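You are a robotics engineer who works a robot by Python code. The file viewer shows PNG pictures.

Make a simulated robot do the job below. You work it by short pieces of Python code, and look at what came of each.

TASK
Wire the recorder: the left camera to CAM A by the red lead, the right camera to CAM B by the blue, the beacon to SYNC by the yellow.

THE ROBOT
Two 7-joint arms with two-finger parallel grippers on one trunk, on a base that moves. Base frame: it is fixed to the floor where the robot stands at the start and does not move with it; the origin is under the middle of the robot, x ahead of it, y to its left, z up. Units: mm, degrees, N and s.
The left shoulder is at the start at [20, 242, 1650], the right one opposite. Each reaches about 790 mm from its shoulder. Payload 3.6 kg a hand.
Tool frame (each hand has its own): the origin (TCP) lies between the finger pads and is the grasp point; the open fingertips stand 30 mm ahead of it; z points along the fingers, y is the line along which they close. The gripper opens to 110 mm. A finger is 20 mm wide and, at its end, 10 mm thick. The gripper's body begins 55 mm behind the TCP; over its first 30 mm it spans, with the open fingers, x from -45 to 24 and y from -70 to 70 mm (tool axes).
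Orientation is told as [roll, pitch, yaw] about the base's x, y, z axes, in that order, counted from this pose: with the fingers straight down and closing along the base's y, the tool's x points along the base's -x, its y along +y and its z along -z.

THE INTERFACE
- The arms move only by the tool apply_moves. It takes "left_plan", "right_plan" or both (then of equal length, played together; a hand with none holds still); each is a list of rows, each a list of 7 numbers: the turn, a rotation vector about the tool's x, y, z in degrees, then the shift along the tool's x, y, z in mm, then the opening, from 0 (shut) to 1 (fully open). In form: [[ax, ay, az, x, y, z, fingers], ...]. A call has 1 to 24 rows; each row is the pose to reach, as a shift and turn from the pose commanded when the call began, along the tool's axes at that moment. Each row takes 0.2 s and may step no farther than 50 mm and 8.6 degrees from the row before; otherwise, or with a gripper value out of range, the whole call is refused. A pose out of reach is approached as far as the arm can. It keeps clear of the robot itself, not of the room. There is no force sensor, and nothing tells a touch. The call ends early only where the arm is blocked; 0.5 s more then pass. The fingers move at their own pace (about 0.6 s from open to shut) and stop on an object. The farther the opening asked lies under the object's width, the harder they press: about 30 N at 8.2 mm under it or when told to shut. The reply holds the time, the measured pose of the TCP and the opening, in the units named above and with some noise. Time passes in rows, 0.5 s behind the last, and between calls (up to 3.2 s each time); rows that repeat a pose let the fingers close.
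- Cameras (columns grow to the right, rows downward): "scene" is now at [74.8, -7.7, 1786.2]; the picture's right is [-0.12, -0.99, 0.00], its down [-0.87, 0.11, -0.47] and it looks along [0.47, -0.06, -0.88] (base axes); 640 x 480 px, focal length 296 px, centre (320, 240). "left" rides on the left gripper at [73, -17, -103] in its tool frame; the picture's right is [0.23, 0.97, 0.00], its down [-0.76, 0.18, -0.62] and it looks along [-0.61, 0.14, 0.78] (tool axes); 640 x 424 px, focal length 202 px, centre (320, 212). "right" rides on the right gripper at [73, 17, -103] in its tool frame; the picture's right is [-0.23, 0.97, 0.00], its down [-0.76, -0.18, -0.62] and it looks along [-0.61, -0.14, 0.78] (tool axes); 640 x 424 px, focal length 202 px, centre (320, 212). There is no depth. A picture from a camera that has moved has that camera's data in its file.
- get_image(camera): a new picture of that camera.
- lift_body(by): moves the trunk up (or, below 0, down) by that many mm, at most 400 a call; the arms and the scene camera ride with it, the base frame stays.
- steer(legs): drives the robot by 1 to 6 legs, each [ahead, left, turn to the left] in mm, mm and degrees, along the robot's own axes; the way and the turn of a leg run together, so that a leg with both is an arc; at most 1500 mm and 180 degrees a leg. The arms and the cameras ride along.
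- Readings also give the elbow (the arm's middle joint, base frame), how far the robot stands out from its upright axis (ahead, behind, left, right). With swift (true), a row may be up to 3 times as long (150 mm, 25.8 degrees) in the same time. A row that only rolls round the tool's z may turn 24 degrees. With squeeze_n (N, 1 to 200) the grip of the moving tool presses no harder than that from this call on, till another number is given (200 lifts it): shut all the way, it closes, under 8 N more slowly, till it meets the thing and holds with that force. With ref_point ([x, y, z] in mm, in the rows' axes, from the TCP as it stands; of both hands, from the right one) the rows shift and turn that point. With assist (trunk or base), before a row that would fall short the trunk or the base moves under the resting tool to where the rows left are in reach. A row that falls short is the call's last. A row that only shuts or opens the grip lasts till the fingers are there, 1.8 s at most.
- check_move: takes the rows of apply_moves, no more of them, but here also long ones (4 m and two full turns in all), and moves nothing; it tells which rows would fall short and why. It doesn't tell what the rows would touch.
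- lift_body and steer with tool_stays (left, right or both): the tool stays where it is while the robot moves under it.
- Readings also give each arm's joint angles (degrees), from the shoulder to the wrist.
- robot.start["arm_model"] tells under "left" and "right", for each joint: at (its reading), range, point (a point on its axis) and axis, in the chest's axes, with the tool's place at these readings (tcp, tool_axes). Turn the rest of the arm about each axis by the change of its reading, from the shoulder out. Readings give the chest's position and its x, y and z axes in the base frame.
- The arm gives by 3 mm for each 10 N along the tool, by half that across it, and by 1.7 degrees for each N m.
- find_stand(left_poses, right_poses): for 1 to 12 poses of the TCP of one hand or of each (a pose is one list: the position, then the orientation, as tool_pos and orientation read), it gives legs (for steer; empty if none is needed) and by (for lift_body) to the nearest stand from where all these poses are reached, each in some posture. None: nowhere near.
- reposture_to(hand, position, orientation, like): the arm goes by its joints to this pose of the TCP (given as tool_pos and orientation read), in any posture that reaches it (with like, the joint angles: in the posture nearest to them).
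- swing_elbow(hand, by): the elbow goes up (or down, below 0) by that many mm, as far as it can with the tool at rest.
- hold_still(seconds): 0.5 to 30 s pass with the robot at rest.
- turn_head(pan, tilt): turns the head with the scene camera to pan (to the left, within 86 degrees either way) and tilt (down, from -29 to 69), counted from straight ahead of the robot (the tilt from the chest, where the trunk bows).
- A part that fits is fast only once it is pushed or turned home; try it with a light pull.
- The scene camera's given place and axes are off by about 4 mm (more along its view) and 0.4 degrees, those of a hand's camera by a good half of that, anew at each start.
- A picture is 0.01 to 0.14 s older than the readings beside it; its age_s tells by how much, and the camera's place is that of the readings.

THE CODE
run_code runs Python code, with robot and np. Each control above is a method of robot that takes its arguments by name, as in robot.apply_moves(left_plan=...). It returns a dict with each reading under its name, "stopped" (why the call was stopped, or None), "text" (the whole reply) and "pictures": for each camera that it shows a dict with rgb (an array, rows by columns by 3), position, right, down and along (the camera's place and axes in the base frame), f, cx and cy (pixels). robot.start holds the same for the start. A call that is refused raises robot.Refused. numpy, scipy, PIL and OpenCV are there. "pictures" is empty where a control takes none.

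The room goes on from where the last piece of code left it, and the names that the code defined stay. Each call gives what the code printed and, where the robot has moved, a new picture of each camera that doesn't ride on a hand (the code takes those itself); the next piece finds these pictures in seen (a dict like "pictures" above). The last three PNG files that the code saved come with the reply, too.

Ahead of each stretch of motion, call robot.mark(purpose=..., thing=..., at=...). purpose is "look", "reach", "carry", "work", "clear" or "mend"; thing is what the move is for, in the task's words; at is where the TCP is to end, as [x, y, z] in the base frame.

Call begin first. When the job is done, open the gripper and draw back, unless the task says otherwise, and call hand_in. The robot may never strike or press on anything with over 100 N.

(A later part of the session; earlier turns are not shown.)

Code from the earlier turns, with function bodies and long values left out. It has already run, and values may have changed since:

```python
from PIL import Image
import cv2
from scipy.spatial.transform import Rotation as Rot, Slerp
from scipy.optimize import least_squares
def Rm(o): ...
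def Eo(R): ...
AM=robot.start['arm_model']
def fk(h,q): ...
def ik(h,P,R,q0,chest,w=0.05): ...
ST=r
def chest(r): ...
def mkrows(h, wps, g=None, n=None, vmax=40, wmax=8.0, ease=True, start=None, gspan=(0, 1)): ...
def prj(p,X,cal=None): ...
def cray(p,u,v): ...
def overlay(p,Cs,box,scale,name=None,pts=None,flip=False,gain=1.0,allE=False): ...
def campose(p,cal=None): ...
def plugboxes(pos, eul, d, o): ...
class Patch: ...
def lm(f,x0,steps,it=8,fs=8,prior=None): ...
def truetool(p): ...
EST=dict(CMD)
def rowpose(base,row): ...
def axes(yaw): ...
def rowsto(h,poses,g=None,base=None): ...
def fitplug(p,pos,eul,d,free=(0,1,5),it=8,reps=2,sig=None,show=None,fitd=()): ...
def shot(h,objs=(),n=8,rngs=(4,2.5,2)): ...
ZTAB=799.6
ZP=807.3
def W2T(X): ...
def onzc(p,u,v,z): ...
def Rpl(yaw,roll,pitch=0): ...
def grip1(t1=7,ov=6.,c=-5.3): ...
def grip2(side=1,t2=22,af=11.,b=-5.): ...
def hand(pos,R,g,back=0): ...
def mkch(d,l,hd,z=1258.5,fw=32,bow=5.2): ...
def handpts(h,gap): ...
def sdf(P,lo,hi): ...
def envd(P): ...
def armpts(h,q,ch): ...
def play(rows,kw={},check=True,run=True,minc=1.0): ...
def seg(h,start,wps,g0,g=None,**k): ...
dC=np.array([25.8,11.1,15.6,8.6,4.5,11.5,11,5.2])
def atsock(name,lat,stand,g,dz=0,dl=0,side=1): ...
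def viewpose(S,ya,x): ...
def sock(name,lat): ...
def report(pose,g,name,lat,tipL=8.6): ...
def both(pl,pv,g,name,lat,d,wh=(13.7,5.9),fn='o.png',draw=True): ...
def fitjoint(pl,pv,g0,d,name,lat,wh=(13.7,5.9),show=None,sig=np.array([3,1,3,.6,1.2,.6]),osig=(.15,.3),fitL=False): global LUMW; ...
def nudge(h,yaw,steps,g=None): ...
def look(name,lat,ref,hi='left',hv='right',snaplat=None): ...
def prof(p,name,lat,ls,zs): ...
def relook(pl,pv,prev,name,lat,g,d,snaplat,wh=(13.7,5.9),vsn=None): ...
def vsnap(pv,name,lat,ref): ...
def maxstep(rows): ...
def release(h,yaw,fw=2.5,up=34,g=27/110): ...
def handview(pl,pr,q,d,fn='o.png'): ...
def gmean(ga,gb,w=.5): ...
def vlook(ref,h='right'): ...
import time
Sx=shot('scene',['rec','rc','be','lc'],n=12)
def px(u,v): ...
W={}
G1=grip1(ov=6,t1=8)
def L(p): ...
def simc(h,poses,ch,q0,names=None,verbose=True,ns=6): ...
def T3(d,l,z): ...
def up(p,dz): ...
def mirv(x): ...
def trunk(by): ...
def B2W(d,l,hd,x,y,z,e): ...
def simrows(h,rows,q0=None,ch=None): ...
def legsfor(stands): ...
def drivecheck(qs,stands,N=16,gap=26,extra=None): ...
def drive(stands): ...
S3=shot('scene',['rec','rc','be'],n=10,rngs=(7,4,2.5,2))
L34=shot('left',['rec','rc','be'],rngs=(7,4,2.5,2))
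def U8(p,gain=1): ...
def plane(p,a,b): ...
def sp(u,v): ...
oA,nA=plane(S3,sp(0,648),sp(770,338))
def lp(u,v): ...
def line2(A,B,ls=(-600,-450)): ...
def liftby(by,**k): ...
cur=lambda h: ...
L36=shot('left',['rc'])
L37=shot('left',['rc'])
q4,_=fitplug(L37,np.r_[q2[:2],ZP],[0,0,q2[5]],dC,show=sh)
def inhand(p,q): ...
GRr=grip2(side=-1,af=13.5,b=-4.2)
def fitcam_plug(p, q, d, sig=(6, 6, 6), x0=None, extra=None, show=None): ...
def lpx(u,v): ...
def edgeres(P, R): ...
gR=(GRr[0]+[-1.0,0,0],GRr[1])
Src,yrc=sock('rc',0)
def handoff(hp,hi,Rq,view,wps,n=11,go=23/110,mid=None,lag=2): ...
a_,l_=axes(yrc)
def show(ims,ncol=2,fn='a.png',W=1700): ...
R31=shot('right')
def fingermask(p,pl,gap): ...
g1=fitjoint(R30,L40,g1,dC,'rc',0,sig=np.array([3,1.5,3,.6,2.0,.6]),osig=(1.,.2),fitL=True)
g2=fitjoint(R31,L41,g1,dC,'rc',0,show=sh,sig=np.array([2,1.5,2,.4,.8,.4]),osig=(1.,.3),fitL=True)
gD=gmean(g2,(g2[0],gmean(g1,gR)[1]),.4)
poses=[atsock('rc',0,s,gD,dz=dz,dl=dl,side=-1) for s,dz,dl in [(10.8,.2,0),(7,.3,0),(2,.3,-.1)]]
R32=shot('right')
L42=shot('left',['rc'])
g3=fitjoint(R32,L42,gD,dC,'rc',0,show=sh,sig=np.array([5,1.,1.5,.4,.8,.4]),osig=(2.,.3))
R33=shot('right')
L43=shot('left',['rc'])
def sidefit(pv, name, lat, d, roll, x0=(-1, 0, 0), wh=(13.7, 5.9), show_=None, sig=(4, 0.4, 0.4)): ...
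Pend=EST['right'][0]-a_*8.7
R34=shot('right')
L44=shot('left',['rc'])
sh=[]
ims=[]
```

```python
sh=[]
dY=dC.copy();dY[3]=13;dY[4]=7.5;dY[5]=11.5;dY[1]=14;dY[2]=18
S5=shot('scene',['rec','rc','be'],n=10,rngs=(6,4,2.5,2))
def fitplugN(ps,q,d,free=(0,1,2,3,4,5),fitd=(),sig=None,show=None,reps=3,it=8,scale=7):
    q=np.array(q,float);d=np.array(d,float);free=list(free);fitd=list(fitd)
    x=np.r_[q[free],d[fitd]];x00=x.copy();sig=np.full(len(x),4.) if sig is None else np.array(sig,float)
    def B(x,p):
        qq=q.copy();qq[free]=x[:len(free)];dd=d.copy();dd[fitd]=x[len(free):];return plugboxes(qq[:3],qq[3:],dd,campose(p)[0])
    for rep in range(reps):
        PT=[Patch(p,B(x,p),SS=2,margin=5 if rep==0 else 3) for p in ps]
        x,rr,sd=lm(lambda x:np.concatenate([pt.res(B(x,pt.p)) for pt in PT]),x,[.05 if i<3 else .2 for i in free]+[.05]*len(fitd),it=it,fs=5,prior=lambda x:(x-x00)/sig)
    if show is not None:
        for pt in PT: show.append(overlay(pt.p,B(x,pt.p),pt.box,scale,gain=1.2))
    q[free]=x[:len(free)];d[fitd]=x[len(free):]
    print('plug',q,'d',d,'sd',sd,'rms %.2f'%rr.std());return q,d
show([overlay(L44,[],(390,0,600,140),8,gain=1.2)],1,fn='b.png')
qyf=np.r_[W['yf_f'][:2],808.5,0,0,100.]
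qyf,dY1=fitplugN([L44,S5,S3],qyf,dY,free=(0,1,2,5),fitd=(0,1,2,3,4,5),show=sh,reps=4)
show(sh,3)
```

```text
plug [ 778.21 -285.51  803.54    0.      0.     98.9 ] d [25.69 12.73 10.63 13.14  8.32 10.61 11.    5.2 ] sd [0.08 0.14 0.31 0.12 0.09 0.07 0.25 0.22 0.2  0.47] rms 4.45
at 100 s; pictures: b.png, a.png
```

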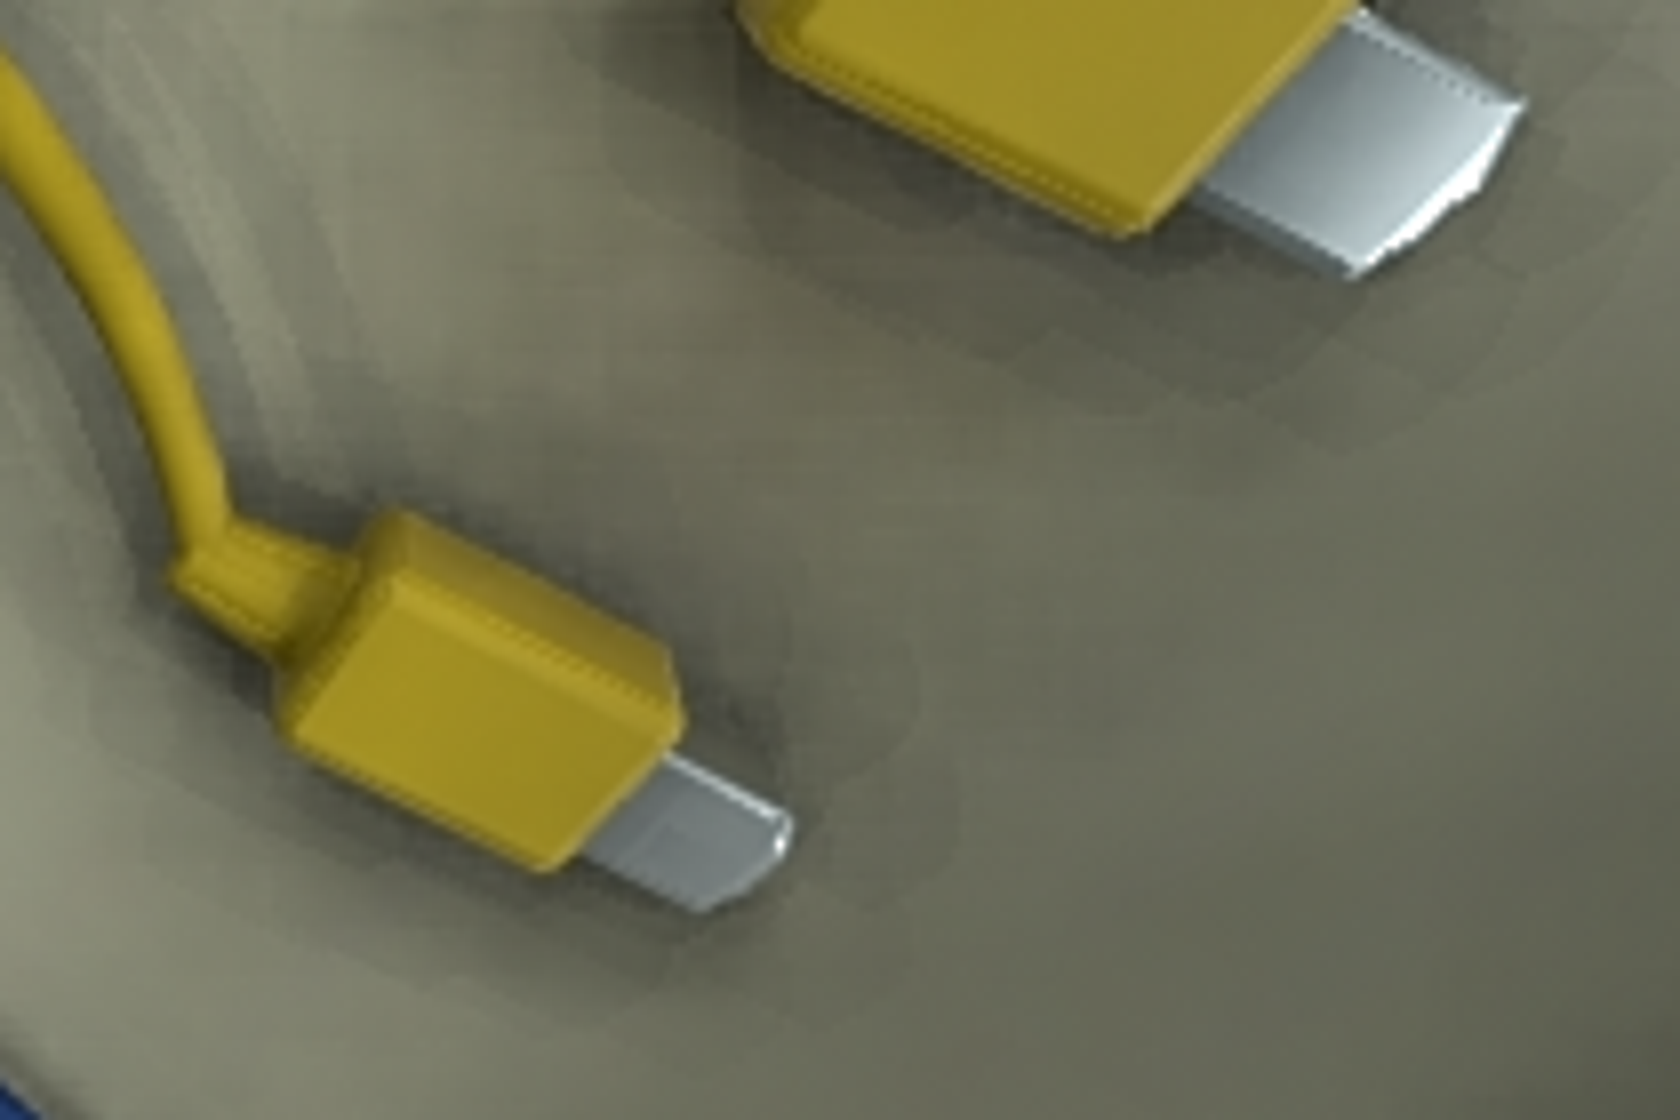

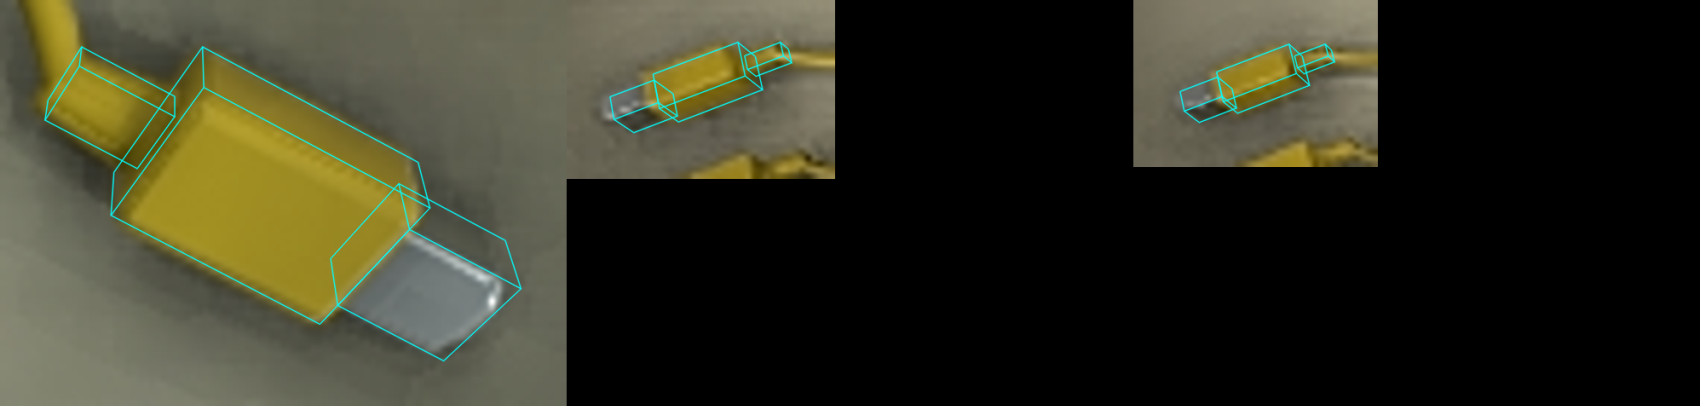

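```python
def fitrest(ps,xy,yaw,d,fitd,show=None,reps=4,sig=None,scale=7):
    d=np.array(d,float);fitd=list(fitd);x=np.r_[xy,yaw,d[fitd]];x00=x.copy();sig=np.r_[5,5,6,[2.]*len(fitd)] if sig is None else np.array(sig)
    def B(x,p):
        dd=d.copy();dd[fitd]=x[3:];return plugboxes(np.r_[x[:2],ZTAB+dd[2]/2-.1],[0,0,x[2]],dd,campose(p)[0])
    for rep in range(reps):
        PT=[Patch(p,B(x,p),SS=2,margin=5 if rep==0 else 3) for p in ps]
        x,rr,sd=lm(lambda x:np.concatenate([pt.res(B(x,pt.p)) for pt in PT]),x,[.05,.05,.2]+[.05]*len(fitd),it=8,fs=5,prior=lambda x:(x-x00)/sig)
    if show is not None:
        for pt in PT: show.append(overlay(pt.p,B(x,pt.p),pt.box,scale if pt.p['cam']!='scene' else 14,gain=1.2))
    d[fitd]=x[3:];print('rest',x[:3],'d',d,'rms %.2f'%rr.std());return np.r_[x[:2],ZTAB+d[2]/2-.1,0,0,x[2]],d
sh=[]
qyf,dY1=fitrest([L44,S5,Sx],[776,-285],100,[24,13.5,16,13,8,11.7,11,5.5],(0,1,2,3,4),show=sh)
qyf2,dY2=fitrest([L44,S5,Sx],[776,-285],100,[24,15,13,13,11.7,8,11,5.5],(0,1,2,3,4),show=sh)
show(sh,3)
```

```text
rest [ 777.86 -286.32   98.95] d [25.52 12.55 10.95 12.91  8.14 11.7  11.    5.5 ] rms 4.51
rest [ 778.03 -286.17   98.42] d [25.74 12.6  10.75 13.6   8.24  8.   11.    5.5 ] rms 4.54
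at 100 s; pictures: a.png
```

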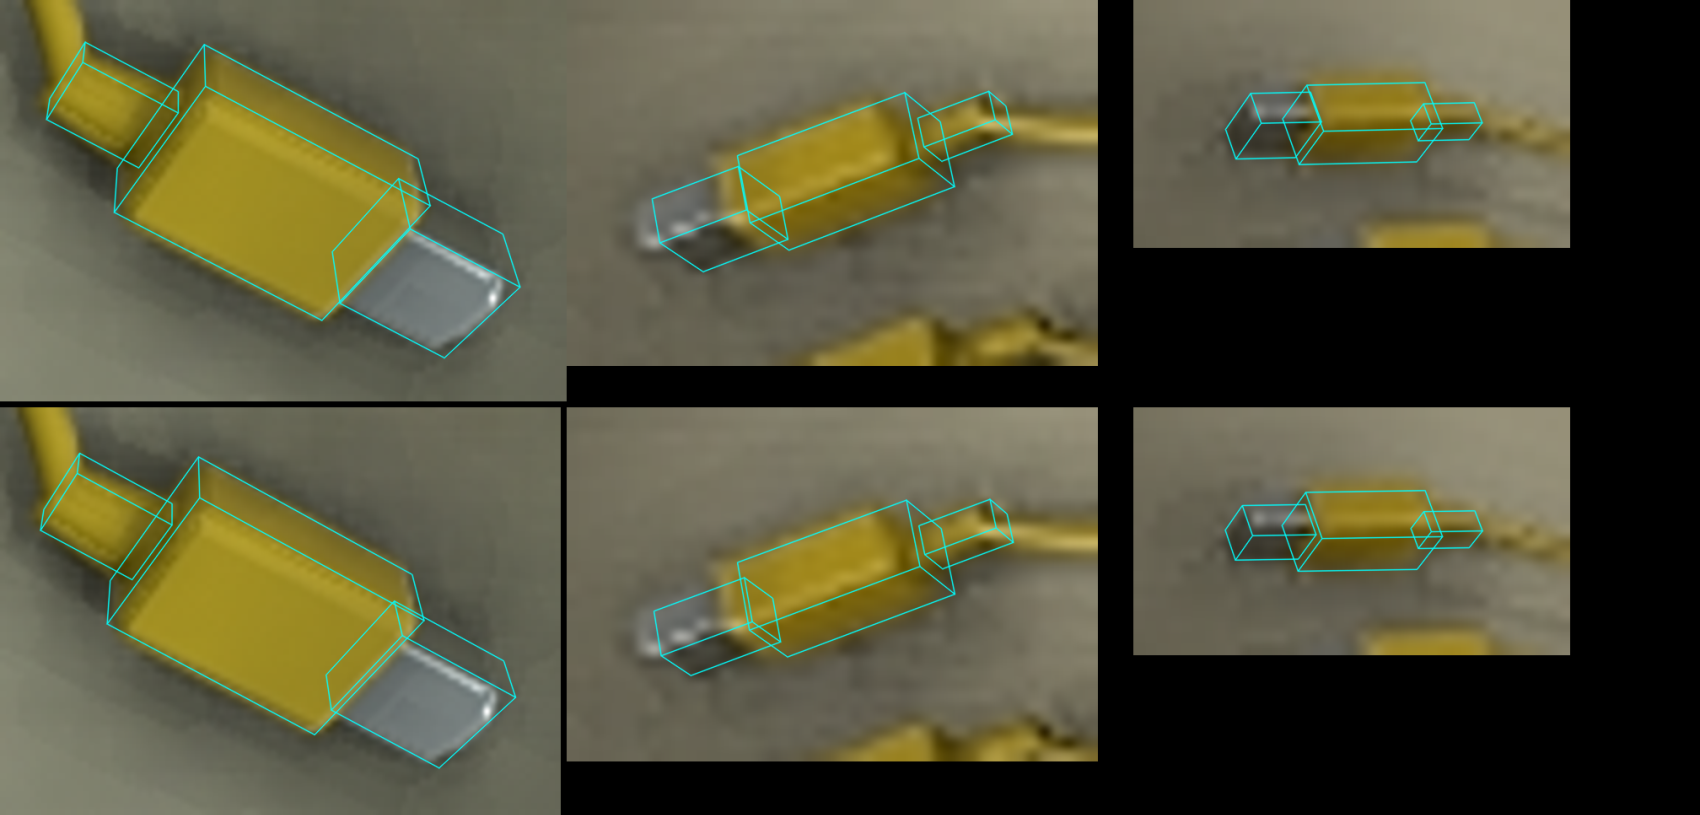

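```python
def swivel(h,pose,ch,q0,ns=13):
    P,R=np.array(pose[0]),Rm(pose[1]);cp,cR=ch;Pl=cR.T@(P-cp);Rl=cR.T@R;rg=np.array(AM[h]['range']);out=[]
    q=np.array(q0,float)
    for j3 in np.linspace(10,-110,ns):
        def f(x):
            qq=np.r_[x[:2],j3,x[2:]];p,r,_=fk(h,qq);return np.r_[p-Pl,300*Rot.from_matrix(r.T@Rl).as_rotvec()]
        idx=[0,1,3,4,5,6]
        s=least_squares(f,np.clip(q[idx],rg[idx,0]+3.1,rg[idx,1]-3.1),bounds=(rg[idx,0]+3,rg[idx,1]-3),max_nfev=25)
        qq=np.r_[s.x[:2],j3,s.x[2:]];e=np.linalg.norm(s.fun)
        if e<1.5:
            q=qq;D=envd(armpts(h,qq,ch));kk=min(D,key=D.get);el=cR@fk(h,qq)[2][3]+cp
            out.append((D[kk]-48,kk,qq,el))
    return out
def rep(nm,h,pose,ch,q0):
    o=swivel(h,pose,ch,q0)
    if not o: print('   ',h[0],nm,'UNREACHABLE');return
    b=max(o,key=lambda t:t[0])
    print('   ',h[0],nm.ljust(6),'best %.0f %s'%b[:2],np.round(b[2]),'| j3:clr',' '.join('%d:%d'%(t[2][2],t[0]) for t in o))
qyn=np.r_[738,-290,ZP,0,0,99.]
pyf=hand(np.r_[qyf[:2],ZP],Rpl(99,0),G1);pyn=hand(qyn[:3],Rpl(99,0),G1)
qf_=np.r_[q4[:2],ZP];pf=hand(qf_,Rpl(q4[5],0),G1)
GL=grip2(af=13.5,b=-4.2)
t0=time.time()
trunkN=dict(z=1179,fw=56,bow=8.8)
for st in [(190,-470,44),(190,-520,44),(190,-500,54)]:
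    ch=mkch(*st,**trunkN);print(st,'shoulders',np.round(W2T(ch[0]+ch[1]@[20,242,0])),np.round(W2T(ch[0]+ch[1]@[20,-242,0])))
    HO=T3(690,-490,920);RH=Rpl(10,45)
    qr=[60,10,-50,70,70,-110,0];ql=[40,10,-30,90,60,-110,20]
    rep('pickf','right',pf,ch,[60,10,-30,50,60,-110,150]);rep('HO','right',hand(HO,RH,G1),ch,qr);rep('pyf','right',pyf,ch,qr);rep('pyn','right',pyn,ch,qr)
    rep('HO','left',hand(HO,RH,GL),ch,ql);rep('CAMB','left',atsock('rec',35,-5,GL),ch,ql);rep('SYNC','left',atsock('rec',-105,-5,GL),ch,ql)
print(time.time()-t0)
```

```text
(190, -470, 44) shoulders [ 135. -222.] [ 376. -642.]
    r pickf  best 18 rc [  49.   24.    0.   62.   60. -134.  149.] | j3:clr 10:17 0:17 -10:7 -20:-1 -30:-10 -40:-14 -50:-16 -60:-15 -70:-11 -80:-6 -90:0 -100:6 -110:13
    r HO     best 104 rc [  95.   89. -110.  133.   80.  -32.   93.] | j3:clr 10:103 0:103 -10:103 -20:103 -30:103 -40:103 -50:103 -60:103 -70:103 -80:103 -90:103 -100:103 -110:103
    r pyf    best 92 be [  36.   46.  -40.  115.   92. -114.   29.] | j3:clr -10:0 -20:46 -30:81 -40:91 -50:82 -60:75 -70:70 -80:69 -90:70 -100:73 -110:79
    r pyn    best 77 be [ 55.  55. -70. 121.  89. -96.  36.] | j3:clr -20:18 -30:57 -40:72 -50:74 -60:76 -70:77 -80:77 -90:77 -100:77 -110:77
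    l HO     best 129 rec [  97.   -7. -110.   82.  107.  -25.   63.] | j3:clr -50:105 -60:123 -70:126 -80:128 -90:128 -100:128 -110:128
    l CAMB   best 131 rec [  55.   22.  -60.  100.   72. -103.   62.] | j3:clr -10:60 -20:53 -30:60 -40:78 -50:104 -60:131 -70:131 -80:131 -90:131 -100:131 -110:131
    l SYNC   best 131 rec [  64.    9.  -80.  100.   72. -104.   87.] | j3:clr -40:52 -50:63 -60:87 -70:119 -80:131 -90:131 -100:131 -110:131
(190, -520, 44) shoulders [ 135. -272.] [ 376. -692.]
    r pickf  best 25 rc [  54.   13.   10.   57.   42. -132.  144.] | j3:clr 10:25 0:14 -10:4 -20:-4 -30:-15 -40:-21 -50:-21 -60:-19 -70:-16 -80:-10 -90:-3 -100:3 -110:10
    r HO     best 104 rc [  96.   79. -110.  132.   67.  -34.  112.] | j3:clr 10:38 0:90 -10:103 -20:103 -30:103 -40:103 -50:103 -60:103 -70:103 -80:103 -90:103 -100:103 -110:103
    r pyf    best 95 rc [  39.   36.  -40.  109.   91. -122.   33.] | j3:clr -10:-17 -20:28 -30:66 -40:95 -50:80 -60:69 -70:61 -80:58 -90:59 -100:64 -110:72
    r pyn    best 77 be [  90.   46. -110.  115.   90.  -73.   40.] | j3:clr -20:-3 -30:37 -40:70 -50:74 -60:76 -70:76 -80:70 -90:69 -100:72 -110:77
    l HO     best 129 rec [  97.    1. -110.   85.  115.  -26.   53.] | j3:clr -40:93 -50:107 -60:124 -70:127 -80:128 -90:128 -100:128 -110:128
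    l CAMB   best 131 rec [ 58.  28. -60.  97.  75. -97.  55.] | j3:clr 0:68 -10:58 -20:60 -30:74 -40:96 -50:121 -60:131 -70:131 -80:131 -90:131 -100:131 -110:131
    l SYNC   best 131 rec [  58.   14.  -70.  102.   71. -107.   77.] | j3:clr -30:50 -40:55 -50:74 -60:101 -70:131 -80:131 -90:131 -100:131 -110:131
(190, -500, 54) shoulders [  93. -266.] [ 403. -637.]
    r pickf  best 13 rc [  92.   64. -110.   72.  112.  -82.  157.] | j3:clr 10:11 0:-1 -10:-16 -20:-27 -30:-27 -40:-24 -50:-20 -60:-15 -70:-9 -80:-4 -90:1 -100:7 -110:13
    r HO     best 104 rc [ 11. 109. -40. 138.  22. -12. 148.] | j3:clr -40:103 -50:103 -60:103 -70:103 -80:103 -90:103 -100:103 -110:103
    r pyf    best 82 be [  19.   46.  -20.  120.   92. -121.   33.] | j3:clr 0:4 -10:60 -20:81 -30:76 -40:65 -50:58 -60:55 -70:55 -80:57 -90:61 -100:65 -110:70
    r pyn    best 77 be [  28.   57.  -40.  127.   88. -107.   41.] | j3:clr -10:25 -20:69 -30:75 -40:77 -50:73 -60:68 -70:65 -80:65 -90:67 -100:70 -110:76
    l HO     best 129 rec [  96.  -16. -110.   71.  132.  -31.   38.] | j3:clr -60:126 -70:128 -80:128 -90:128 -100:128 -110:128
    l CAMB   best 131 rec [  58.   10.  -60.   87.   71. -100.   49.] | j3:clr -20:78 -30:80 -40:92 -50:111 -60:131 -70:131 -80:131 -90:131 -100:131 -110:131
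    l SYNC   best 131 rec [ 65.   1. -80.  91.  72. -99.  73.] | j3:clr -50:76 -60:96 -70:125 -80:131 -90:131 -100:131 -110:131
9.854700326919556
at 100 s; pictures: none, as the robot has not moved
```

```python
t0=time.time()
SB,yB=sock('rec',35)
for st,tk in [((110,-430,44),trunkN),((110,-350,34),trunkN),((130,-350,34),trunk(0)),((130,-280,20),trunk(0)),((150,-200,14),trunkN)]:
    ch=mkch(*st,**tk);print(st,tk['z'],'shoulders',np.round(W2T(ch[0]+ch[1]@[20,242,0])),np.round(W2T(ch[0]+ch[1]@[20,-242,0])))
    qr=[60,10,-50,70,70,-110,60];ql=[40,10,-30,90,60,-110,20]
    HO=T3(560,-200,910);RH=Rpl(25,-45)
    rep('HOB','right',hand(HO,RH,GRr),ch,qr);rep('CAMB','right',atsock('rec',35,-5,GRr,side=-1),ch,qr)
    rep('HOB','left',hand(HO,RH,G1),ch,ql)
    rep('pyf','right',pyf,ch,[60,10,-50,70,70,-110,0]);rep('pyn','right',pyn,ch,[60,10,-50,70,70,-110,0])
    rep('SYNC','left',atsock('rec',-105,-5,GL),ch,ql)
print(time.time()-t0)
```

```text
(110, -430, 44) 1179 shoulders [  55. -182.] [ 296. -602.]
    r HOB    best 21 be [  93.   35. -110.  124.   38.  -59.  162.] | j3:clr -20:-2 -30:-44 -40:-46 -50:-52 -60:-44 -70:-28 -80:-18 -90:-9 -100:4 -110:21
    r CAMB   best 59 be [  93.    2. -110.   71.   95.  -89.  135.] | j3:clr -30:24 -40:-2 -50:-24 -60:-37 -70:-27 -80:-10 -90:11 -100:35 -110:58
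    l HOB    best 173 rec [  98.   25. -110.   85.  146.  -45.   30.] | j3:clr 0:98 -10:91 -20:94 -30:106 -40:125 -50:148 -60:173 -70:173 -80:173 -90:173 -100:173 -110:173
    r pyf    best 104 be [  92.   60. -110.  100.  102.  -68.    6.] | j3:clr 10:-37 0:-12 -10:15 -20:45 -30:65 -40:75 -50:82 -60:87 -70:91 -80:95 -90:98 -100:101 -110:104
    r pyn    best 72 be [  91.   61. -110.  109.   96.  -68.   15.] | j3:clr 0:-21 -10:5 -20:29 -30:43 -40:53 -50:59 -60:64 -70:67 -80:69 -90:70 -100:71 -110:72
    l SYNC   best 131 rec [  61.   -9.  -70.   75.   64. -101.   72.] | j3:clr -50:110 -60:127 -70:131 -80:131 -90:131 -100:131 -110:131
(110, -350, 34) 1179 shoulders [ 99. -97.] [ 264. -552.]
    r HOB    best 10 be [  14.   -5.  -20.  127.   56. -109.   81.] | j3:clr -20:10 -30:-24 -40:-46 -50:-57 -60:-61 -70:-52 -80:-40 -90:-28 -100:-12 -110:6
    r CAMB   best 62 be [  93.    2. -110.   80.   92.  -89.  134.] | j3:clr -30:47 -40:25 -50:8 -60:-15 -70:-24 -80:-15 -90:7 -100:34 -110:61
    l HOB    best 173 rec [  98.   32. -110.  102.  120.  -33.   55.] | j3:clr -10:61 -20:64 -30:80 -40:104 -50:132 -60:161 -70:173 -80:173 -90:173 -100:173 -110:173
    r pyf    best 81 be [  93.   55. -110.   94.  106.  -68.   -7.] | j3:clr 10:-52 0:-22 -10:-13 -20:9 -30:28 -40:41 -50:50 -60:57 -70:62 -80:67 -90:72 -100:76 -110:81
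    r pyn    best 59 be [  92.   58. -110.  104.  101.  -69.    2.] | j3:clr 0:-32 -10:-26 -20:-4 -30:13 -40:24 -50:32 -60:38 -70:42 -80:46 -90:50 -100:55 -110:59
    l SYNC   best 131 rec [  59.   -8.  -70.   79.   63. -108.   86.] | j3:clr -50:99 -60:117 -70:131 -80:131 -90:131 -100:131 -110:131
(130, -350, 34) 1258.5 shoulders [  96. -105.] [ 261. -560.]
    r HOB    best 67 be [  0. -18. -10. 116.  45. -95.  52.] | j3:clr -10:67 -20:39 -30:6 -40:-23 -50:-49 -60:-70 -70:-59 -80:-40 -90:-23 -100:-7 -110:10
    r CAMB   best 90 be [  78.   -2. -110.   67.   81.  -83.  128.] | j3:clr -30:74 -40:45 -50:19 -60:1 -70:1 -80:17 -90:38 -100:63 -110:90
    l HOB    best 173 rec [  83.   30. -110.   93.  120.  -30.   42.] | j3:clr 0:135 -10:127 -20:129 -30:142 -40:161 -50:173 -60:173 -70:173 -80:173 -90:173 -100:173 -110:173
    r pyf    best 87 be [  79.   48. -110.   83.  101.  -58.  -12.] | j3:clr 10:-66 0:-52 -10:-34 -20:-9 -30:10 -40:25 -50:36 -60:45 -70:55 -80:63 -90:72 -100:79 -110:87
    r pyn    best 62 be [  78.   51. -110.   93.   93.  -59.   -2.] | j3:clr 10:-64 0:-64 -10:-46 -20:-22 -30:-3 -40:10 -50:20 -60:28 -70:36 -80:43 -90:51 -100:57 -110:61
    l SYNC   best 131 rec [ 35. -16. -50.  69.  32. -97.  61.] | j3:clr -50:131 -60:131 -70:131 -80:131 -90:131 -100:131 -110:131
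(130, -280, 20) 1258.5 shoulders [157. -34.] [ 207. -515.]
    r HOB    best 63 be [  6.  -6. -20. 113.  57. -96.  56.] | j3:clr -20:63 -30:37 -40:10 -50:-12 -60:-31 -70:-47 -80:-40 -90:-25 -100:-10 -110:7
    r CAMB   best 104 be [  33.  -19.  -40.   67.   20. -104.   83.] | j3:clr -40:103 -50:71 -60:43 -70:21 -80:16 -90:29 -100:54 -110:83
    l HOB    best 173 rec [ 35.  34. -50. 108.  82. -68.  75.] | j3:clr 0:113 -10:106 -20:114 -30:133 -40:157 -50:173 -60:173 -70:173 -80:173 -90:173 -100:173 -110:173
    r pyf    best 54 be [  79.   34. -110.   67.  112.  -62.  -30.] | j3:clr 10:-43 0:-58 -10:-67 -20:-58 -30:-47 -40:-31 -50:-18 -60:-6 -70:6 -80:19 -90:31 -100:42 -110:53
    r pyn    best 37 be [  79.   39. -110.   80.  103.  -61.  -20.] | j3:clr 10:-34 0:-54 -10:-76 -20:-64 -30:-48 -40:-36 -50:-24 -60:-14 -70:-4 -80:6 -90:16 -100:26 -110:37
    l SYNC   best 131 rec [  29.  -17.  -40.   75.   22. -103.   67.] | j3:clr -40:131 -50:131 -60:131 -70:131 -80:131 -90:131 -100:131 -110:131
(150, -200, 14) 1179 shoulders [226.  42.] [ 225. -442.]
    r HOB    best 32 table [   8.  -17.  -10.  131.   79. -137.   71.] | j3:clr -10:31 -20:19 -30:5 -40:-4 -50:-25 -60:-41 -70:-56 -80:-57 -90:-37 -100:-21 -110:-5
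    r CAMB   best 68 be [  93.    3. -110.   97.   85.  -89.  130.] | j3:clr -40:58 -50:38 -60:19 -70:9 -80:-2 -90:1 -100:28 -110:67
    l HOB    best 138 lc [ 58.  40. -70. 128.  69. -67. 114.] | j3:clr -10:38 -20:24 -30:39 -40:68 -50:101 -60:135 -70:138 -80:130 -90:127 -100:129 -110:136
    r pyf    best 35 be [  93.   44. -110.   84.  114.  -71.  -28.] | j3:clr 10:-6 0:-29 -10:-49 -20:-51 -30:-44 -40:-31 -50:-19 -60:-9 -70:-2 -80:4 -90:13 -100:24 -110:34
    r pyn    best 18 be [  93.   50. -110.   95.  108.  -70.  -20.] | j3:clr -10:-49 -20:-53 -30:-50 -40:-37 -50:-26 -60:-18 -70:-12 -80:-6 -90:0 -100:9 -110:18
    l SYNC   best 131 rec [  74.   -5.  -90.   85.   78. -109.  124.] | j3:clr -50:83 -60:100 -70:123 -80:123 -90:131 -100:131 -110:131
19.442173957824707
at 100 s; pictures: none, as the robot has not moved
```

```python
def cp_(u,v): return 180+u/4,v/4
hA=plane(L36,cp_(745,905),cp_(1400,8));hB=plane(L37,cp_(868,928),cp_(1515,245));hC=plane(L34,lp(176,824),lp(1115,5));hS=(oA,nA)
def lineN(pls,ls=(-620,-560)):
    out=[]
    for l in ls:
        A=np.array([n for o,n in pls]+[np.array([-.243,.970,0])*100]);b=np.array([n@o for o,n in pls]+[l*100])
        X=np.linalg.lstsq(A,b,rcond=None)[0];out.append(np.r_[W2T(X),X[2]])
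    return np.array(out)
print('top front edge',lineN([hA,hB]),lineN([hA,hB,hC,hS]))
print('top back',lineN([plane(L36,cp_(765,975),cp_(1518,78)),plane(L37,cp_(862,1036),cp_(1518,440))]))
print('foot',[W2T(onzc(L37,*cp_(*x),ZTAB)) for x in [(720,968),(900,750),(1200,370),(1470,5)]],[W2T(onzc(L36,*cp_(*x),ZTAB)) for x in [(725,835),(1245,8)]])
print('far plug',W2T(q4),q4[5]-14.06)
for st in [(160,-100,-9),(160,-50,0),(160,-100,0)]:
    ch=mkch(*st,**trunkN);print(st,'shoulders',np.round(W2T(ch[0]+ch[1]@[20,242,0])),np.round(W2T(ch[0]+ch[1]@[20,-242,0])))
    qr=[60,10,-50,70,70,-110,60];ql=[40,10,-30,90,60,-110,20]
    HO=T3(570,-175,915);RH=Rpl(0,-45)
    rep('HOB','right',hand(HO,RH,GRr),ch,qr);rep('CAMB','right',atsock('rec',35,-5,GRr,side=-1),ch,qr)
    rep('stay','left',hand(T3(600,-335,890),Rpl(-15,-15),G1),ch,ql);rep('HOB','left',hand(HO,RH,G1),ch,ql);rep('view','left',viewpose(SB,yB,[-25,172,50,2,20,14]),ch,ql)
rep('stay@S1','left',hand(T3(600,-335,890),Rpl(-15,-15),G1),chest(ST),ST['left_joint angles'])
```

```text
top front edge [[ 923.05 -620.    829.12]
 [ 921.63 -560.    828.78]] [[ 931.74 -620.    816.51]
 [ 929.25 -560.    817.72]]
top back [[ 939.32 -620.    832.4 ]
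 [ 938.73 -560.    830.99]]
foot [array([ 924.21, -664.65]), array([ 923.95, -585.96]), array([ 921.97, -515.7 ]), array([ 919.18, -480.16])] [array([ 923.68, -643.48]), array([ 917.84, -472.85])]
far plug [ 896.45 -594.35] -83.54162853739881
(160, -100, -9) shoulders [325.  93.] [ 135. -352.]
    r HOB    best 65 be [ 42.  18. -60. 125.  61. -84. 103.] | j3:clr -30:31 -40:28 -50:50 -60:64 -70:60 -80:40 -90:24 -100:18 -110:30
    r CAMB   best 90 table [  44.  -11.  -60.   90.   54. -123.   86.] | j3:clr -50:73 -60:90 -70:72 -80:57 -90:34 -100:36 -110:70
    l stay   best 165 rec [ 103.   11. -110.   90.  108.  -63.   91.] | j3:clr -30:98 -40:85 -50:85 -60:97 -70:86 -80:87 -90:104 -100:132 -110:165
    l HOB    best 68 table [  22.   31.  -20.  131.   92. -101.   92.] | j3:clr 0:22 -10:35 -20:68 -30:65 -40:49 -50:41 -60:40 -70:42 -80:47 -90:54 -100:59 -110:66
    l view   best 91 lc [   5.   47.  -10.  141.   76. -115.  106.] | j3:clr 10:17 0:52 -10:91 -20:84 -30:81 -40:80 -50:80 -60:80 -70:81 -80:81 -90:82 -100:83 -110:83
(160, -50, 0) shoulders [292. 166.] [ 175. -303.]
    r HOB    best 73 be [ 36.  36. -50. 134.  63. -79. 102.] | j3:clr -10:31 -20:18 -30:36 -40:67 -50:73 -60:65 -70:50 -80:38 -90:29 -100:27 -110:33
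    r CAMB   best 67 table [  39.    3.  -50.  105.   59. -130.   88.] | j3:clr -30:47 -40:49 -50:67 -60:60 -70:57 -80:31 -90:16 -100:29 -110:65
    l stay   best 165 rec [ 101.  -13. -110.   62.  121.  -66.   76.] | j3:clr -50:125 -60:129 -70:132 -80:130 -90:138 -100:156 -110:165
    l HOB    best 69 lc [  97.   35. -110.  118.   78.  -31.  102.] | j3:clr -10:46 -20:38 -30:52 -40:68 -50:59 -60:43 -70:35 -80:37 -90:46 -100:57 -110:69
    l view   best 82 lc [  33.   37.  -40.  131.   76. -121.  115.] | j3:clr 0:37 -10:22 -20:36 -30:66 -40:81 -50:75 -60:71 -70:69 -80:69 -90:70 -100:73 -110:77
(160, -100, 0) shoulders [292. 116.] [ 175. -353.]
    r HOB    best 54 be [ 32.  23. -50. 132.  58. -90. 105.] | j3:clr -20:36 -30:19 -40:35 -50:54 -60:53 -70:33 -80:15 -90:1 -100:-1 -110:14
    r CAMB   best 65 be [  93.    5. -110.   99.   81.  -83.  117.] | j3:clr -40:54 -50:64 -60:54 -70:47 -80:21 -90:6 -100:22 -110:64
    l stay   best 165 rec [ 102.   -2. -110.   77.  115.  -64.   81.] | j3:clr -40:110 -50:105 -60:111 -70:114 -80:110 -90:122 -100:145 -110:165
    l HOB    best 77 lc [ 38.  31. -40. 123.  91. -90.  89.] | j3:clr -10:31 -20:40 -30:66 -40:76 -50:60 -60:50 -70:47 -80:50 -90:56 -100:65 -110:73
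    l view   best 91 lc [  25.   44.  -30.  134.   77. -116.  107.] | j3:clr 10:35 0:19 -10:35 -20:71 -30:90 -40:85 -50:82 -60:81 -70:81 -80:81 -90:82 -100:83 -110:85
    l stay@S1 best 144 be [ -7. 134. -40. 134. 152. -14. -23.] | j3:clr -40:144 -50:144 -60:144 -70:144 -80:144 -90:144 -100:144 -110:144
at 100 s; pictures: none, as the robot has not moved
```

```python
Pt,Rt=truetool(L37)
for nm,x in {'step outer':(680,808),'step inner':(647,793),'tip outer':(640,722),'upper outer':(718,1005),'Lstep outer':(424,762),'Lupper':(374,945)}.items():
    o,d=cray(L37,*cp_(*x));o=Rt.T@(o-Pt);d=Rt.T@d
    print(nm,[np.round(o+d*(xx-o[0])/d[0],1) for xx in (10,8)])
def railclear(pose,gap):
    X=handpts('left',gap)@Rm(pose[1]).T+pose[0];d=.970*X[:,0]+.243*X[:,1]
    return sdf(np.c_[d,0*d,X[:,2]],(922.7,-1,790),(941,1,830.5)).min(),X[:,2].min()-ZTAB
yawf=q4[5]
for roll,off,c,gap in [(0,0,-4.6,20),(0,1.5,-4,18),(7,1.2,-3.2,18),(10,1.2,-3,18)]:
    Pp=hand(qf_-axes(yawf)[1]*off,Rpl(yawf,roll),grip1(ov=6,t1=8,c=c));print(roll,off,gap,np.round(railclear(Pp,gap),1),W2T(Pp[0]),Pp[0][2])
```

```text
step outer [array([10. , 20.2, -0.3]), array([ 8. , 21.2,  2.7])]
step inner [array([10. , 15. ,  2.1]), array([ 8. , 15.9,  5.3])]
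tip outer [array([10. , 15.8, 24.8]), array([ 8. , 16.7, 28.6])]
upper outer [array([ 10. ,  20. , -40.2]), array([  8. ,  21. , -38.3])]
Lstep outer [array([ 10. , -19.8,  -1.2]), array([  8. , -19.9,   1.8])]
Lupper [array([ 10. , -20.3, -39.3]), array([  8. , -20.5, -37.4])]
0 0 20 [-1.  3.] [ 896.37 -593.58] 833.7301865213677
0 1.5 18 [0.5 3.6] [ 894.88 -593.75] 834.3301865213676
7 1.2 18 [2.3 2.1] [ 891.8 -594.1] 834.9227445312437
10 1.2 18 [3.3 1.4] [ 890.34 -594.27] 834.9043450046212
at 100 s; pictures: none, as the robot has not moved
```

```python
bx,by_,bh=ST['robot x, y, heading'];bd,bl=W2T([bx,by_])
S2=(160,-60,-5)
G1c=grip1(ov=6,t1=8,c=-4.0);Rpf=Rpl(yawf,4)
PAf=hand(qf_,Rpf,G1c,back=45)
g=26/110
EST['left']=truetool(L44)
Pr=(EST['right'][0]+a_*2.5,Eo(EST['right'][1]))
for tr in [(520,-170,1125,[0,-45,0]),(500,-220,1130,[0,-45,0]),(540,-200,1130,[0,-35,0])]:
    TR=B2W(bd,bl,bh,*tr);n=13
    rr=rowsto('right',[Pr],g=g)*2+seg('right',Pr,[(Pr[0]+[0,0,40],Pr[1]),(Pr[0]+[0,0,130]-a_*25-l_*25,(Pr[1]*.6+TR[1]*.4)),TR],g,n=n)
    Pl=cur('left')
    rl=mkrows('left',[(T3(820,-535,905),Pl[1]*.4+PAf[1]*.6),PAf],g=20/110,start=EST['left'],n=n+2)
    print(W2T(TR[0]),maxstep(rl),maxstep(rr))
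    play({'left':rl,'right':rr},run=False)
    qR=simrows('right',rr);ch=chest(ST);el=ch[1]@fk('right',qR)[2][3]+ch[0];print(W2T(el),el[2])
    drivecheck({'right':qR},[S2])
    ch2=mkch(*S2,**trunkN);HO=T3(570,-170,915);RH=Rpl(0,-45)
    simc('right',[B2W(*S2,*tr),(T3(530,-280,1060),[20,-25,-10]),hand(HO,RH,GRr),atsock('rec',35,30,GRr,side=-1),atsock('rec',35,-5,GRr,side=-1)],ch2,qR,['start','mid','HO','pre','ins'],ns=4)
```

```text
[ 600.75 -945.74] (np.float64(19.429781983401195), np.float64(6.509076947517878)) (np.float64(37.17717976068798), np.float64(5.741297419297722))
clear {'l:table': 46.7, 'l:rc': 31.4, 'l:wall': 29.3, 'l:arm': 58.2, 'r:table': 28.0, 'r:rc': 14.0, 'hands': 58.4} {'left': array([ 76.,  29., -62.,  56.,  97., -99.,  -9.]), 'right': array([  69.,   27.,  -37.,  125.,  106., -161.,  123.])}
15 every row is in reach
[  354.88 -1058.19] 1055.3555025330515
drive {'right:hand': (73, 'be', 0.53), 'right:arm': (23, 'be', 0.87)} max d 189
   r start  [ 596. -391.] z1125 [  0. -45.  -5.] q [  69.   27.  -36.  125.  106. -161.  122.] err 0 elb [ 357. -516.] 1053 clr 34 be
   r mid    [ 530. -280.] z1060 [ 20. -25. -10.] q [  64.   25.  -42.  135.  116. -147.  137.] err 0 elb [ 350. -505.] 1027 clr 34 be
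   r HO     [ 534. -176.] z929 [ 47. -15. -16.] q [  20.    7.  -32.  129.   67. -106.   86.] err 0 elb [ 223. -362.] 875 clr 27 table
   r pre    [ 572. -162.] z858 [ -0. -22.  13.] q [  37.   -1.  -55.  106.   58. -133.   90.] err 0 elb [ 312. -340.] 908 clr 37 table
   r ins    [ 607. -163.] z858 [ -0. -22.  13.] q [  41.   -2.  -54.   98.   57. -127.   86.] err 0 elb [ 336. -339.] 924 clr 64 table
[ 562.76 -983.91] (np.float64(19.429781983401195), np.float64(6.509076947517878)) (np.float64(41.56036609357781), np.float64(6.223098935383324))
clear {'l:table': 46.7, 'l:rc': 31.4, 'l:wall': 29.3, 'l:arm': 58.2, 'r:table': 28.0, 'r:rc': 14.0, 'hands': 58.4} {'left': array([ 76.,  29., -62.,  56.,  97., -99.,  -9.]), 'right': array([  66.,   35.,  -30.,  131.,  112., -159.,  120.])}
15 every row is in reach
[  314.7  -1087.05] 1054.4518519517576
drive {'right:hand': (78, 'be', 0.67), 'right:arm': (53, 'be', 0.93)} max d 189
   r start  [ 561. -431.] z1130 [  0. -45.  -5.] q [  65.   35.  -29.  131.  111. -160.  119.] err 0 elb [ 319. -548.] 1052 clr 58 be
   r mid    [ 530. -280.] z1060 [ 20. -25. -10.] q [  63.   25.  -42.  135.  116. -147.  138.] err 0 elb [ 350. -504.] 1026 clr 34 be
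   r HO     [ 534. -176.] z929 [ 47. -15. -16.] q [  19.    7.  -32.  129.   67. -106.   86.] err 0 elb [ 222. -360.] 874 clr 27 table
   r pre    [ 572. -162.] z858 [ -0. -22.  13.] q [  36.   -1.  -54.  106.   58. -133.   90.] err 0 elb [ 312. -339.] 908 clr 36 table
   r ins    [ 607. -163.] z858 [ -0. -22.  13.] q [  41.   -2.  -54.   98.   57. -127.   85.] err 0 elb [ 336. -338.] 923 clr 64 table
[ 607.4  -981.18] (np.float64(19.429781983401195), np.float64(6.509076947517878)) (np.float64(39.90228955353462), np.float64(4.788872681980732))
clear {'l:table': 46.7, 'l:rc': 31.4, 'l:wall': 29.3, 'l:arm': 58.2, 'r:table': 28.0, 'r:rc': 14.0, 'hands': 58.4} {'left': array([ 76.,  29., -62.,  56.,  97., -99.,  -9.]), 'right': array([  75.,   31.,  -36.,  115.,  118., -160.,  119.])}
15 every row is in reach
[  350.25 -1075.7 ] 1084.7052588977465
drive {'right:hand': (102, 'be', 0.8), 'right:arm': (41, 'be', 0.93)} max d 189
   r start  [ 605. -425.] z1130 [  0. -35.  -5.] q [  74.   30.  -36.  114.  117. -160.  119.] err 0 elb [ 354. -534.] 1083 clr 45 be
   r mid    [ 530. -280.] z1060 [ 20. -25. -10.] q [  64.   25.  -42.  135.  116. -147.  137.] err 0 elb [ 350. -505.] 1027 clr 34 be
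   r HO     [ 534. -176.] z929 [ 47. -15. -16.] q [  20.    7.  -32.  129.   67. -105.   87.] err 0 elb [ 223. -362.] 875 clr 27 table
   r pre    [ 572. -162.] z858 [ -0. -22.  13.] q [  37.   -1.  -55.  106.   58. -133.   90.] err 0 elb [ 312. -341.] 908 clr 37 table
   r ins    [ 607. -163.] z858 [ -0. -22.  13.] q [  42.   -2.  -54.   98.   57. -127.   86.] err 0 elb [ 336. -340.] 924 clr 65 table
at 100 s; pictures: scene
```

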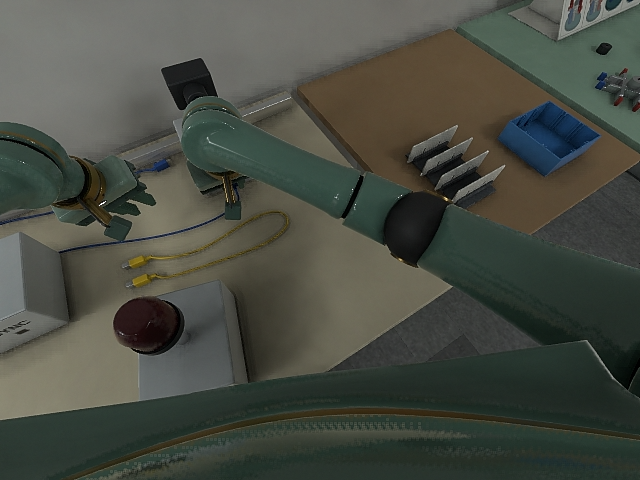

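```python
S2=(90,-70,-5);ch2=mkch(*S2,**trunkN)
HO=T3(565,-185,910);RH=Rpl(0,-45)
hlB=hand(HO,RH,G1c)
path=[cur('left'),PAf,hand(qf_,Rpf,G1c),up(hand(qf_,Rpf,G1c),45),hand(T3(770,-490,890),Rpl(-60,0),G1c),hand(T3(625,-410,880),Rpl(-40,-5),G1c),hand(T3(580,-300,890),Rpl(-18,-25),G1c),hlB]
o=simc('left',path,chest(ST),ST['left_joint angles'],['now','pre','pick','lift','w1','w2','w3','HO'],ns=4)
q=o[-1][2]
for s in np.linspace(0,1,9)[1:]:
    st=np.array([bd,bl,bh])*(1-s)+np.array(S2)*s;c_=mkch(*st,**trunkN)
    q,e,el=ik('left',hlB[0],Rm(hlB[1]),q,c_);D=envd(armpts('left',q,c_));print(np.round(st),np.round(q),'e %.0f'%e,np.round(W2T(el)),round(el[2]),round(min(D.values())-48))
simc('left',[hlB,viewpose(SB,yB,[-25,172,50,2,20,14])],ch2,q,['HO','view'])
tr=(510,-220,1125,[0,-48,0]);TR=B2W(bd,bl,bh,*tr)
rr=rowsto('right',[Pr],g=g)*2+seg('right',Pr,[(Pr[0]+[0,0,40],Pr[1]),(Pr[0]+[0,0,120]-a_*35-l_*40,(Pr[1]*.5+TR[1]*.5)),TR],g,n=n)
qR=simrows('right',rr);print(np.round(qR));drivecheck({'right':qR},[S2])
simc('right',[B2W(*S2,*tr),(T3(515,-290,1060),[20,-28,-10]),hand(HO,RH,GRr),atsock('rec',35,30,GRr,side=-1),atsock('rec',35,-5,GRr,side=-1)],ch2,qR,['start','mid','HO','pre','ins'],ns=4);
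```

```text
l now    [ 743. -529.] z886 [-15. -19.  18.] q [ 59.  61. -64. 119.  77. -85. 105.] err 0 elb [ 585. -210.] 1073 clr 114 be
   l pre    [ 891. -588.] z879 [  4.  -8. -70.] q [ 76.  29. -62.  56.  97. -99.  -9.] err 0 elb [ 650. -380.] 1075 clr 58 wall
   l pick   [ 894. -594.] z834 [  4.  -8. -70.] q [ 73.  25. -63.  47.  92. -91. -16.] err 0 elb [ 645. -402.] 1060 clr 51 rc
   l lift   [ 894. -594.] z879 [  4.  -8. -70.] q [ 76.  27. -62.  53.  96. -98. -10.] err 0 elb [ 651. -390.] 1077 clr 53 rc
   l w1     [ 770. -489.] z917 [ -0.  -8. -60.] q [  69.   60.  -64.  103.  109. -103.   20.] err 0 elb [ 603. -222.] 1098 clr 83 wall
   l w2     [ 626. -408.] z907 [ -5.  -8. -39.] q [ 59.  89. -68. 135. 102. -81.  40.] err 0 elb [ 506. -121.] 1162 clr 126 be
   l w3     [ 585. -290.] z914 [-25.  -7. -15.] q [ 63. 115. -86. 126. 133. -61.   4.] err 0 elb [391. -91.] 1239 clr 144 be
   l HO     [ 569. -166.] z929 [-45.  -6.   6.] q [ 104.  127. -112.   97.  161. -101.    5.] err 0 elb [305. -87.] 1150 clr 136 lc
[ 177. -521.   -8.] [ 106.  125. -114.  109.  154.  -89.   11.] e 0 [298. -18.] 1145 136
[ 164. -457.   -8.] [ 108.  120. -117.  118.  146.  -77.   17.] e 0 [309.  50.] 1142 136
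[ 152. -392.   -8.] [ 109.  111. -121.  124.  138.  -64.   23.] e 0 [340. 115.] 1146 136
[ 139. -328.   -7.] [ 109.   99. -123.  128.  129.  -50.   31.] e 0 [389. 169.] 1156 130
[ 127. -263.   -6.] [ 107.   84. -124.  128.  120.  -38.   42.] e 0 [444. 204.] 1169 118
[ 115. -199.   -6.] [ 107.   69. -124.  125.  110.  -29.   55.] e 0 [493. 221.] 1180 107
[ 102. -134.   -6.] [ 107.   54. -123.  119.  103.  -23.   68.] e 0 [525. 225.] 1189 100
[ 90. -70.  -5.] [ 106.   41. -121.  110.  101.  -21.   75.] e 0 [539. 225.] 1193 98
   l HO     [ 569. -166.] z929 [-45.  -6.   6.] q [ 106.   41. -121.  110.  101.  -21.   75.] err 0 elb [539. 225.] 1193 clr 98 lc
   l view   [615.   9.] z888 [-15. -19.  20.] q [ 113.   55. -131.  123.   70.  -57.  120.] err 0 elb [505. 298.] 1206 clr 94 lc
[  61.   31.  -25.  131.  102. -158.  112.]
drive {'right:hand': (56, 'be', 0.93), 'right:arm': (86, 'be', 0.87)} max d 189
   r start  [ 500. -444.] z1125 [  0. -48.  -5.] q [  60.   30.  -24.  131.  102. -158.  111.] err 0 elb [ 254. -537.] 1025 clr 103 be
   r mid    [ 515. -290.] z1060 [ 20. -28. -10.] q [  60.   16.  -37.  124.  106. -149.  126.] err 0 elb [ 297. -473.] 1004 clr 75 be
   r HO     [ 529. -191.] z924 [ 47. -15. -16.] q [  27.    2.  -29.  115.   67. -102.   79.] err 0 elb [ 198. -359.] 887 clr 40 table
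   r pre    [ 572. -162.] z858 [ -0. -22.  13.] q [  44.   -7.  -52.   88.   52. -121.   79.] err 0 elb [ 285. -327.] 938 clr 53 table
   r ins    [ 607. -163.] z858 [ -0. -22.  13.] q [  50.   -9.  -52.   78.   51. -113.   74.] err 0 elb [ 308. -323.] 959 clr 95 table
at 100 s; pictures: none, as the robot has not moved
```

```python
tr=(510,-220,1128,[0,-52,0]);TR=B2W(bd,bl,bh,*tr);n=13
rr=rowsto('right',[Pr],g=g)*2+seg('right',Pr,[(Pr[0]+[0,0,40],Pr[1]),(Pr[0]+[0,0,115]-a_*35-l_*40,(Pr[1]*.55+TR[1]*.45)),TR],g,n=n)
Pl=cur('left')
rl=mkrows('left',[(T3(820,-535,905),Pl[1]*.4+PAf[1]*.6),PAf],g=20/110,start=EST['left'],n=n+2)
print(maxstep(rl),maxstep(rr),[np.round(rowpose(EST['right'],rr[k])[0]-Pr[0],1) for k in range(5)])
robot.mark(purpose='reach',thing='blue lead, far plug (right hand lets go of the first)',at=[float(v) for v in PAf[0]])
r=play({'left':rl,'right':rr})
L45=shot('left',['rc'])
sh=[]
q5,_=fitplug(L45,np.r_[q4[:2],ZP],[0,0,q4[5]],dC,show=sh)
show(sh,1)
Image.fromarray(cv2.resize(U8(L45,1.3)[0:260,60:560],None,fx=3.5,fy=3.5,interpolation=cv2.INTER_CUBIC)).save('b.png')
```

```text
(np.float64(19.429781983401195), np.float64(6.509076947517878)) (np.float64(39.9520915394414), np.float64(7.5852854445793705)) [array([0., 0., 0.]), array([0., 0., 0.]), array([-0.,  0., 16.]), array([-0.8, -1.1, 49.8]), array([-11.9, -17.8,  83.1])]
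clear {'l:table': 46.7, 'l:rc': 31.4, 'l:wall': 29.3, 'l:arm': 58.2, 'r:table': 28.0, 'r:rc': 14.0, 'hands': 58.4} {'left': array([ 76.,  29., -62.,  56.,  97., -99.,  -9.]), 'right': array([  50.,  -20.,    5.,  133.,   51., -161.,   52.])}
t 103.0 left [982.3, -338.7, 887.9] [2.3, -8.8, -61.9] gap 20.9 q [73.7, 36.1, -62.5, 67.4, 100.1, -101.0, 4.2] elb [705.4, -177.8, 1072.1] chest [382.5, -532.9, 1178.0] stopped None
!! right hand out of reach, approached as far as the arm can: row 13 (row 13: the arm would meet the robot's body; short by 5.0 mm and 0.0 degrees)
t 103.0 right [792.3, -762.3, 1117.3] [-0.3, -51.5, -8.5] gap 25.8 q [45.3, -20.4, -7.8, 133.8, 50.6, -165.1, 65.3] elb [573.6, -694.3, 960.6] chest [382.5, -532.9, 1178.0] stopped None
!! right hand out of reach, approached as far as the arm can: row 13 (row 13: the arm would meet the robot's body; short by 5.0 mm and 0.0 degrees)
Lp66 tool [1007.88 -354.82  879.59] [  2.95  -8.59 -65.13] | est [1006.9  -353.86  878.72] [  4.04  -7.98 -70.04] | given [ 981.75 -338.73  886.86] [  2.23  -8.84 -61.93] | pts 51
plug [1007.75 -362.51  807.3     0.      0.    -83.78] sd [0.56 0.81 1.82] rms 1.53
at 103 s; pictures: scene, a.png, b.png
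```

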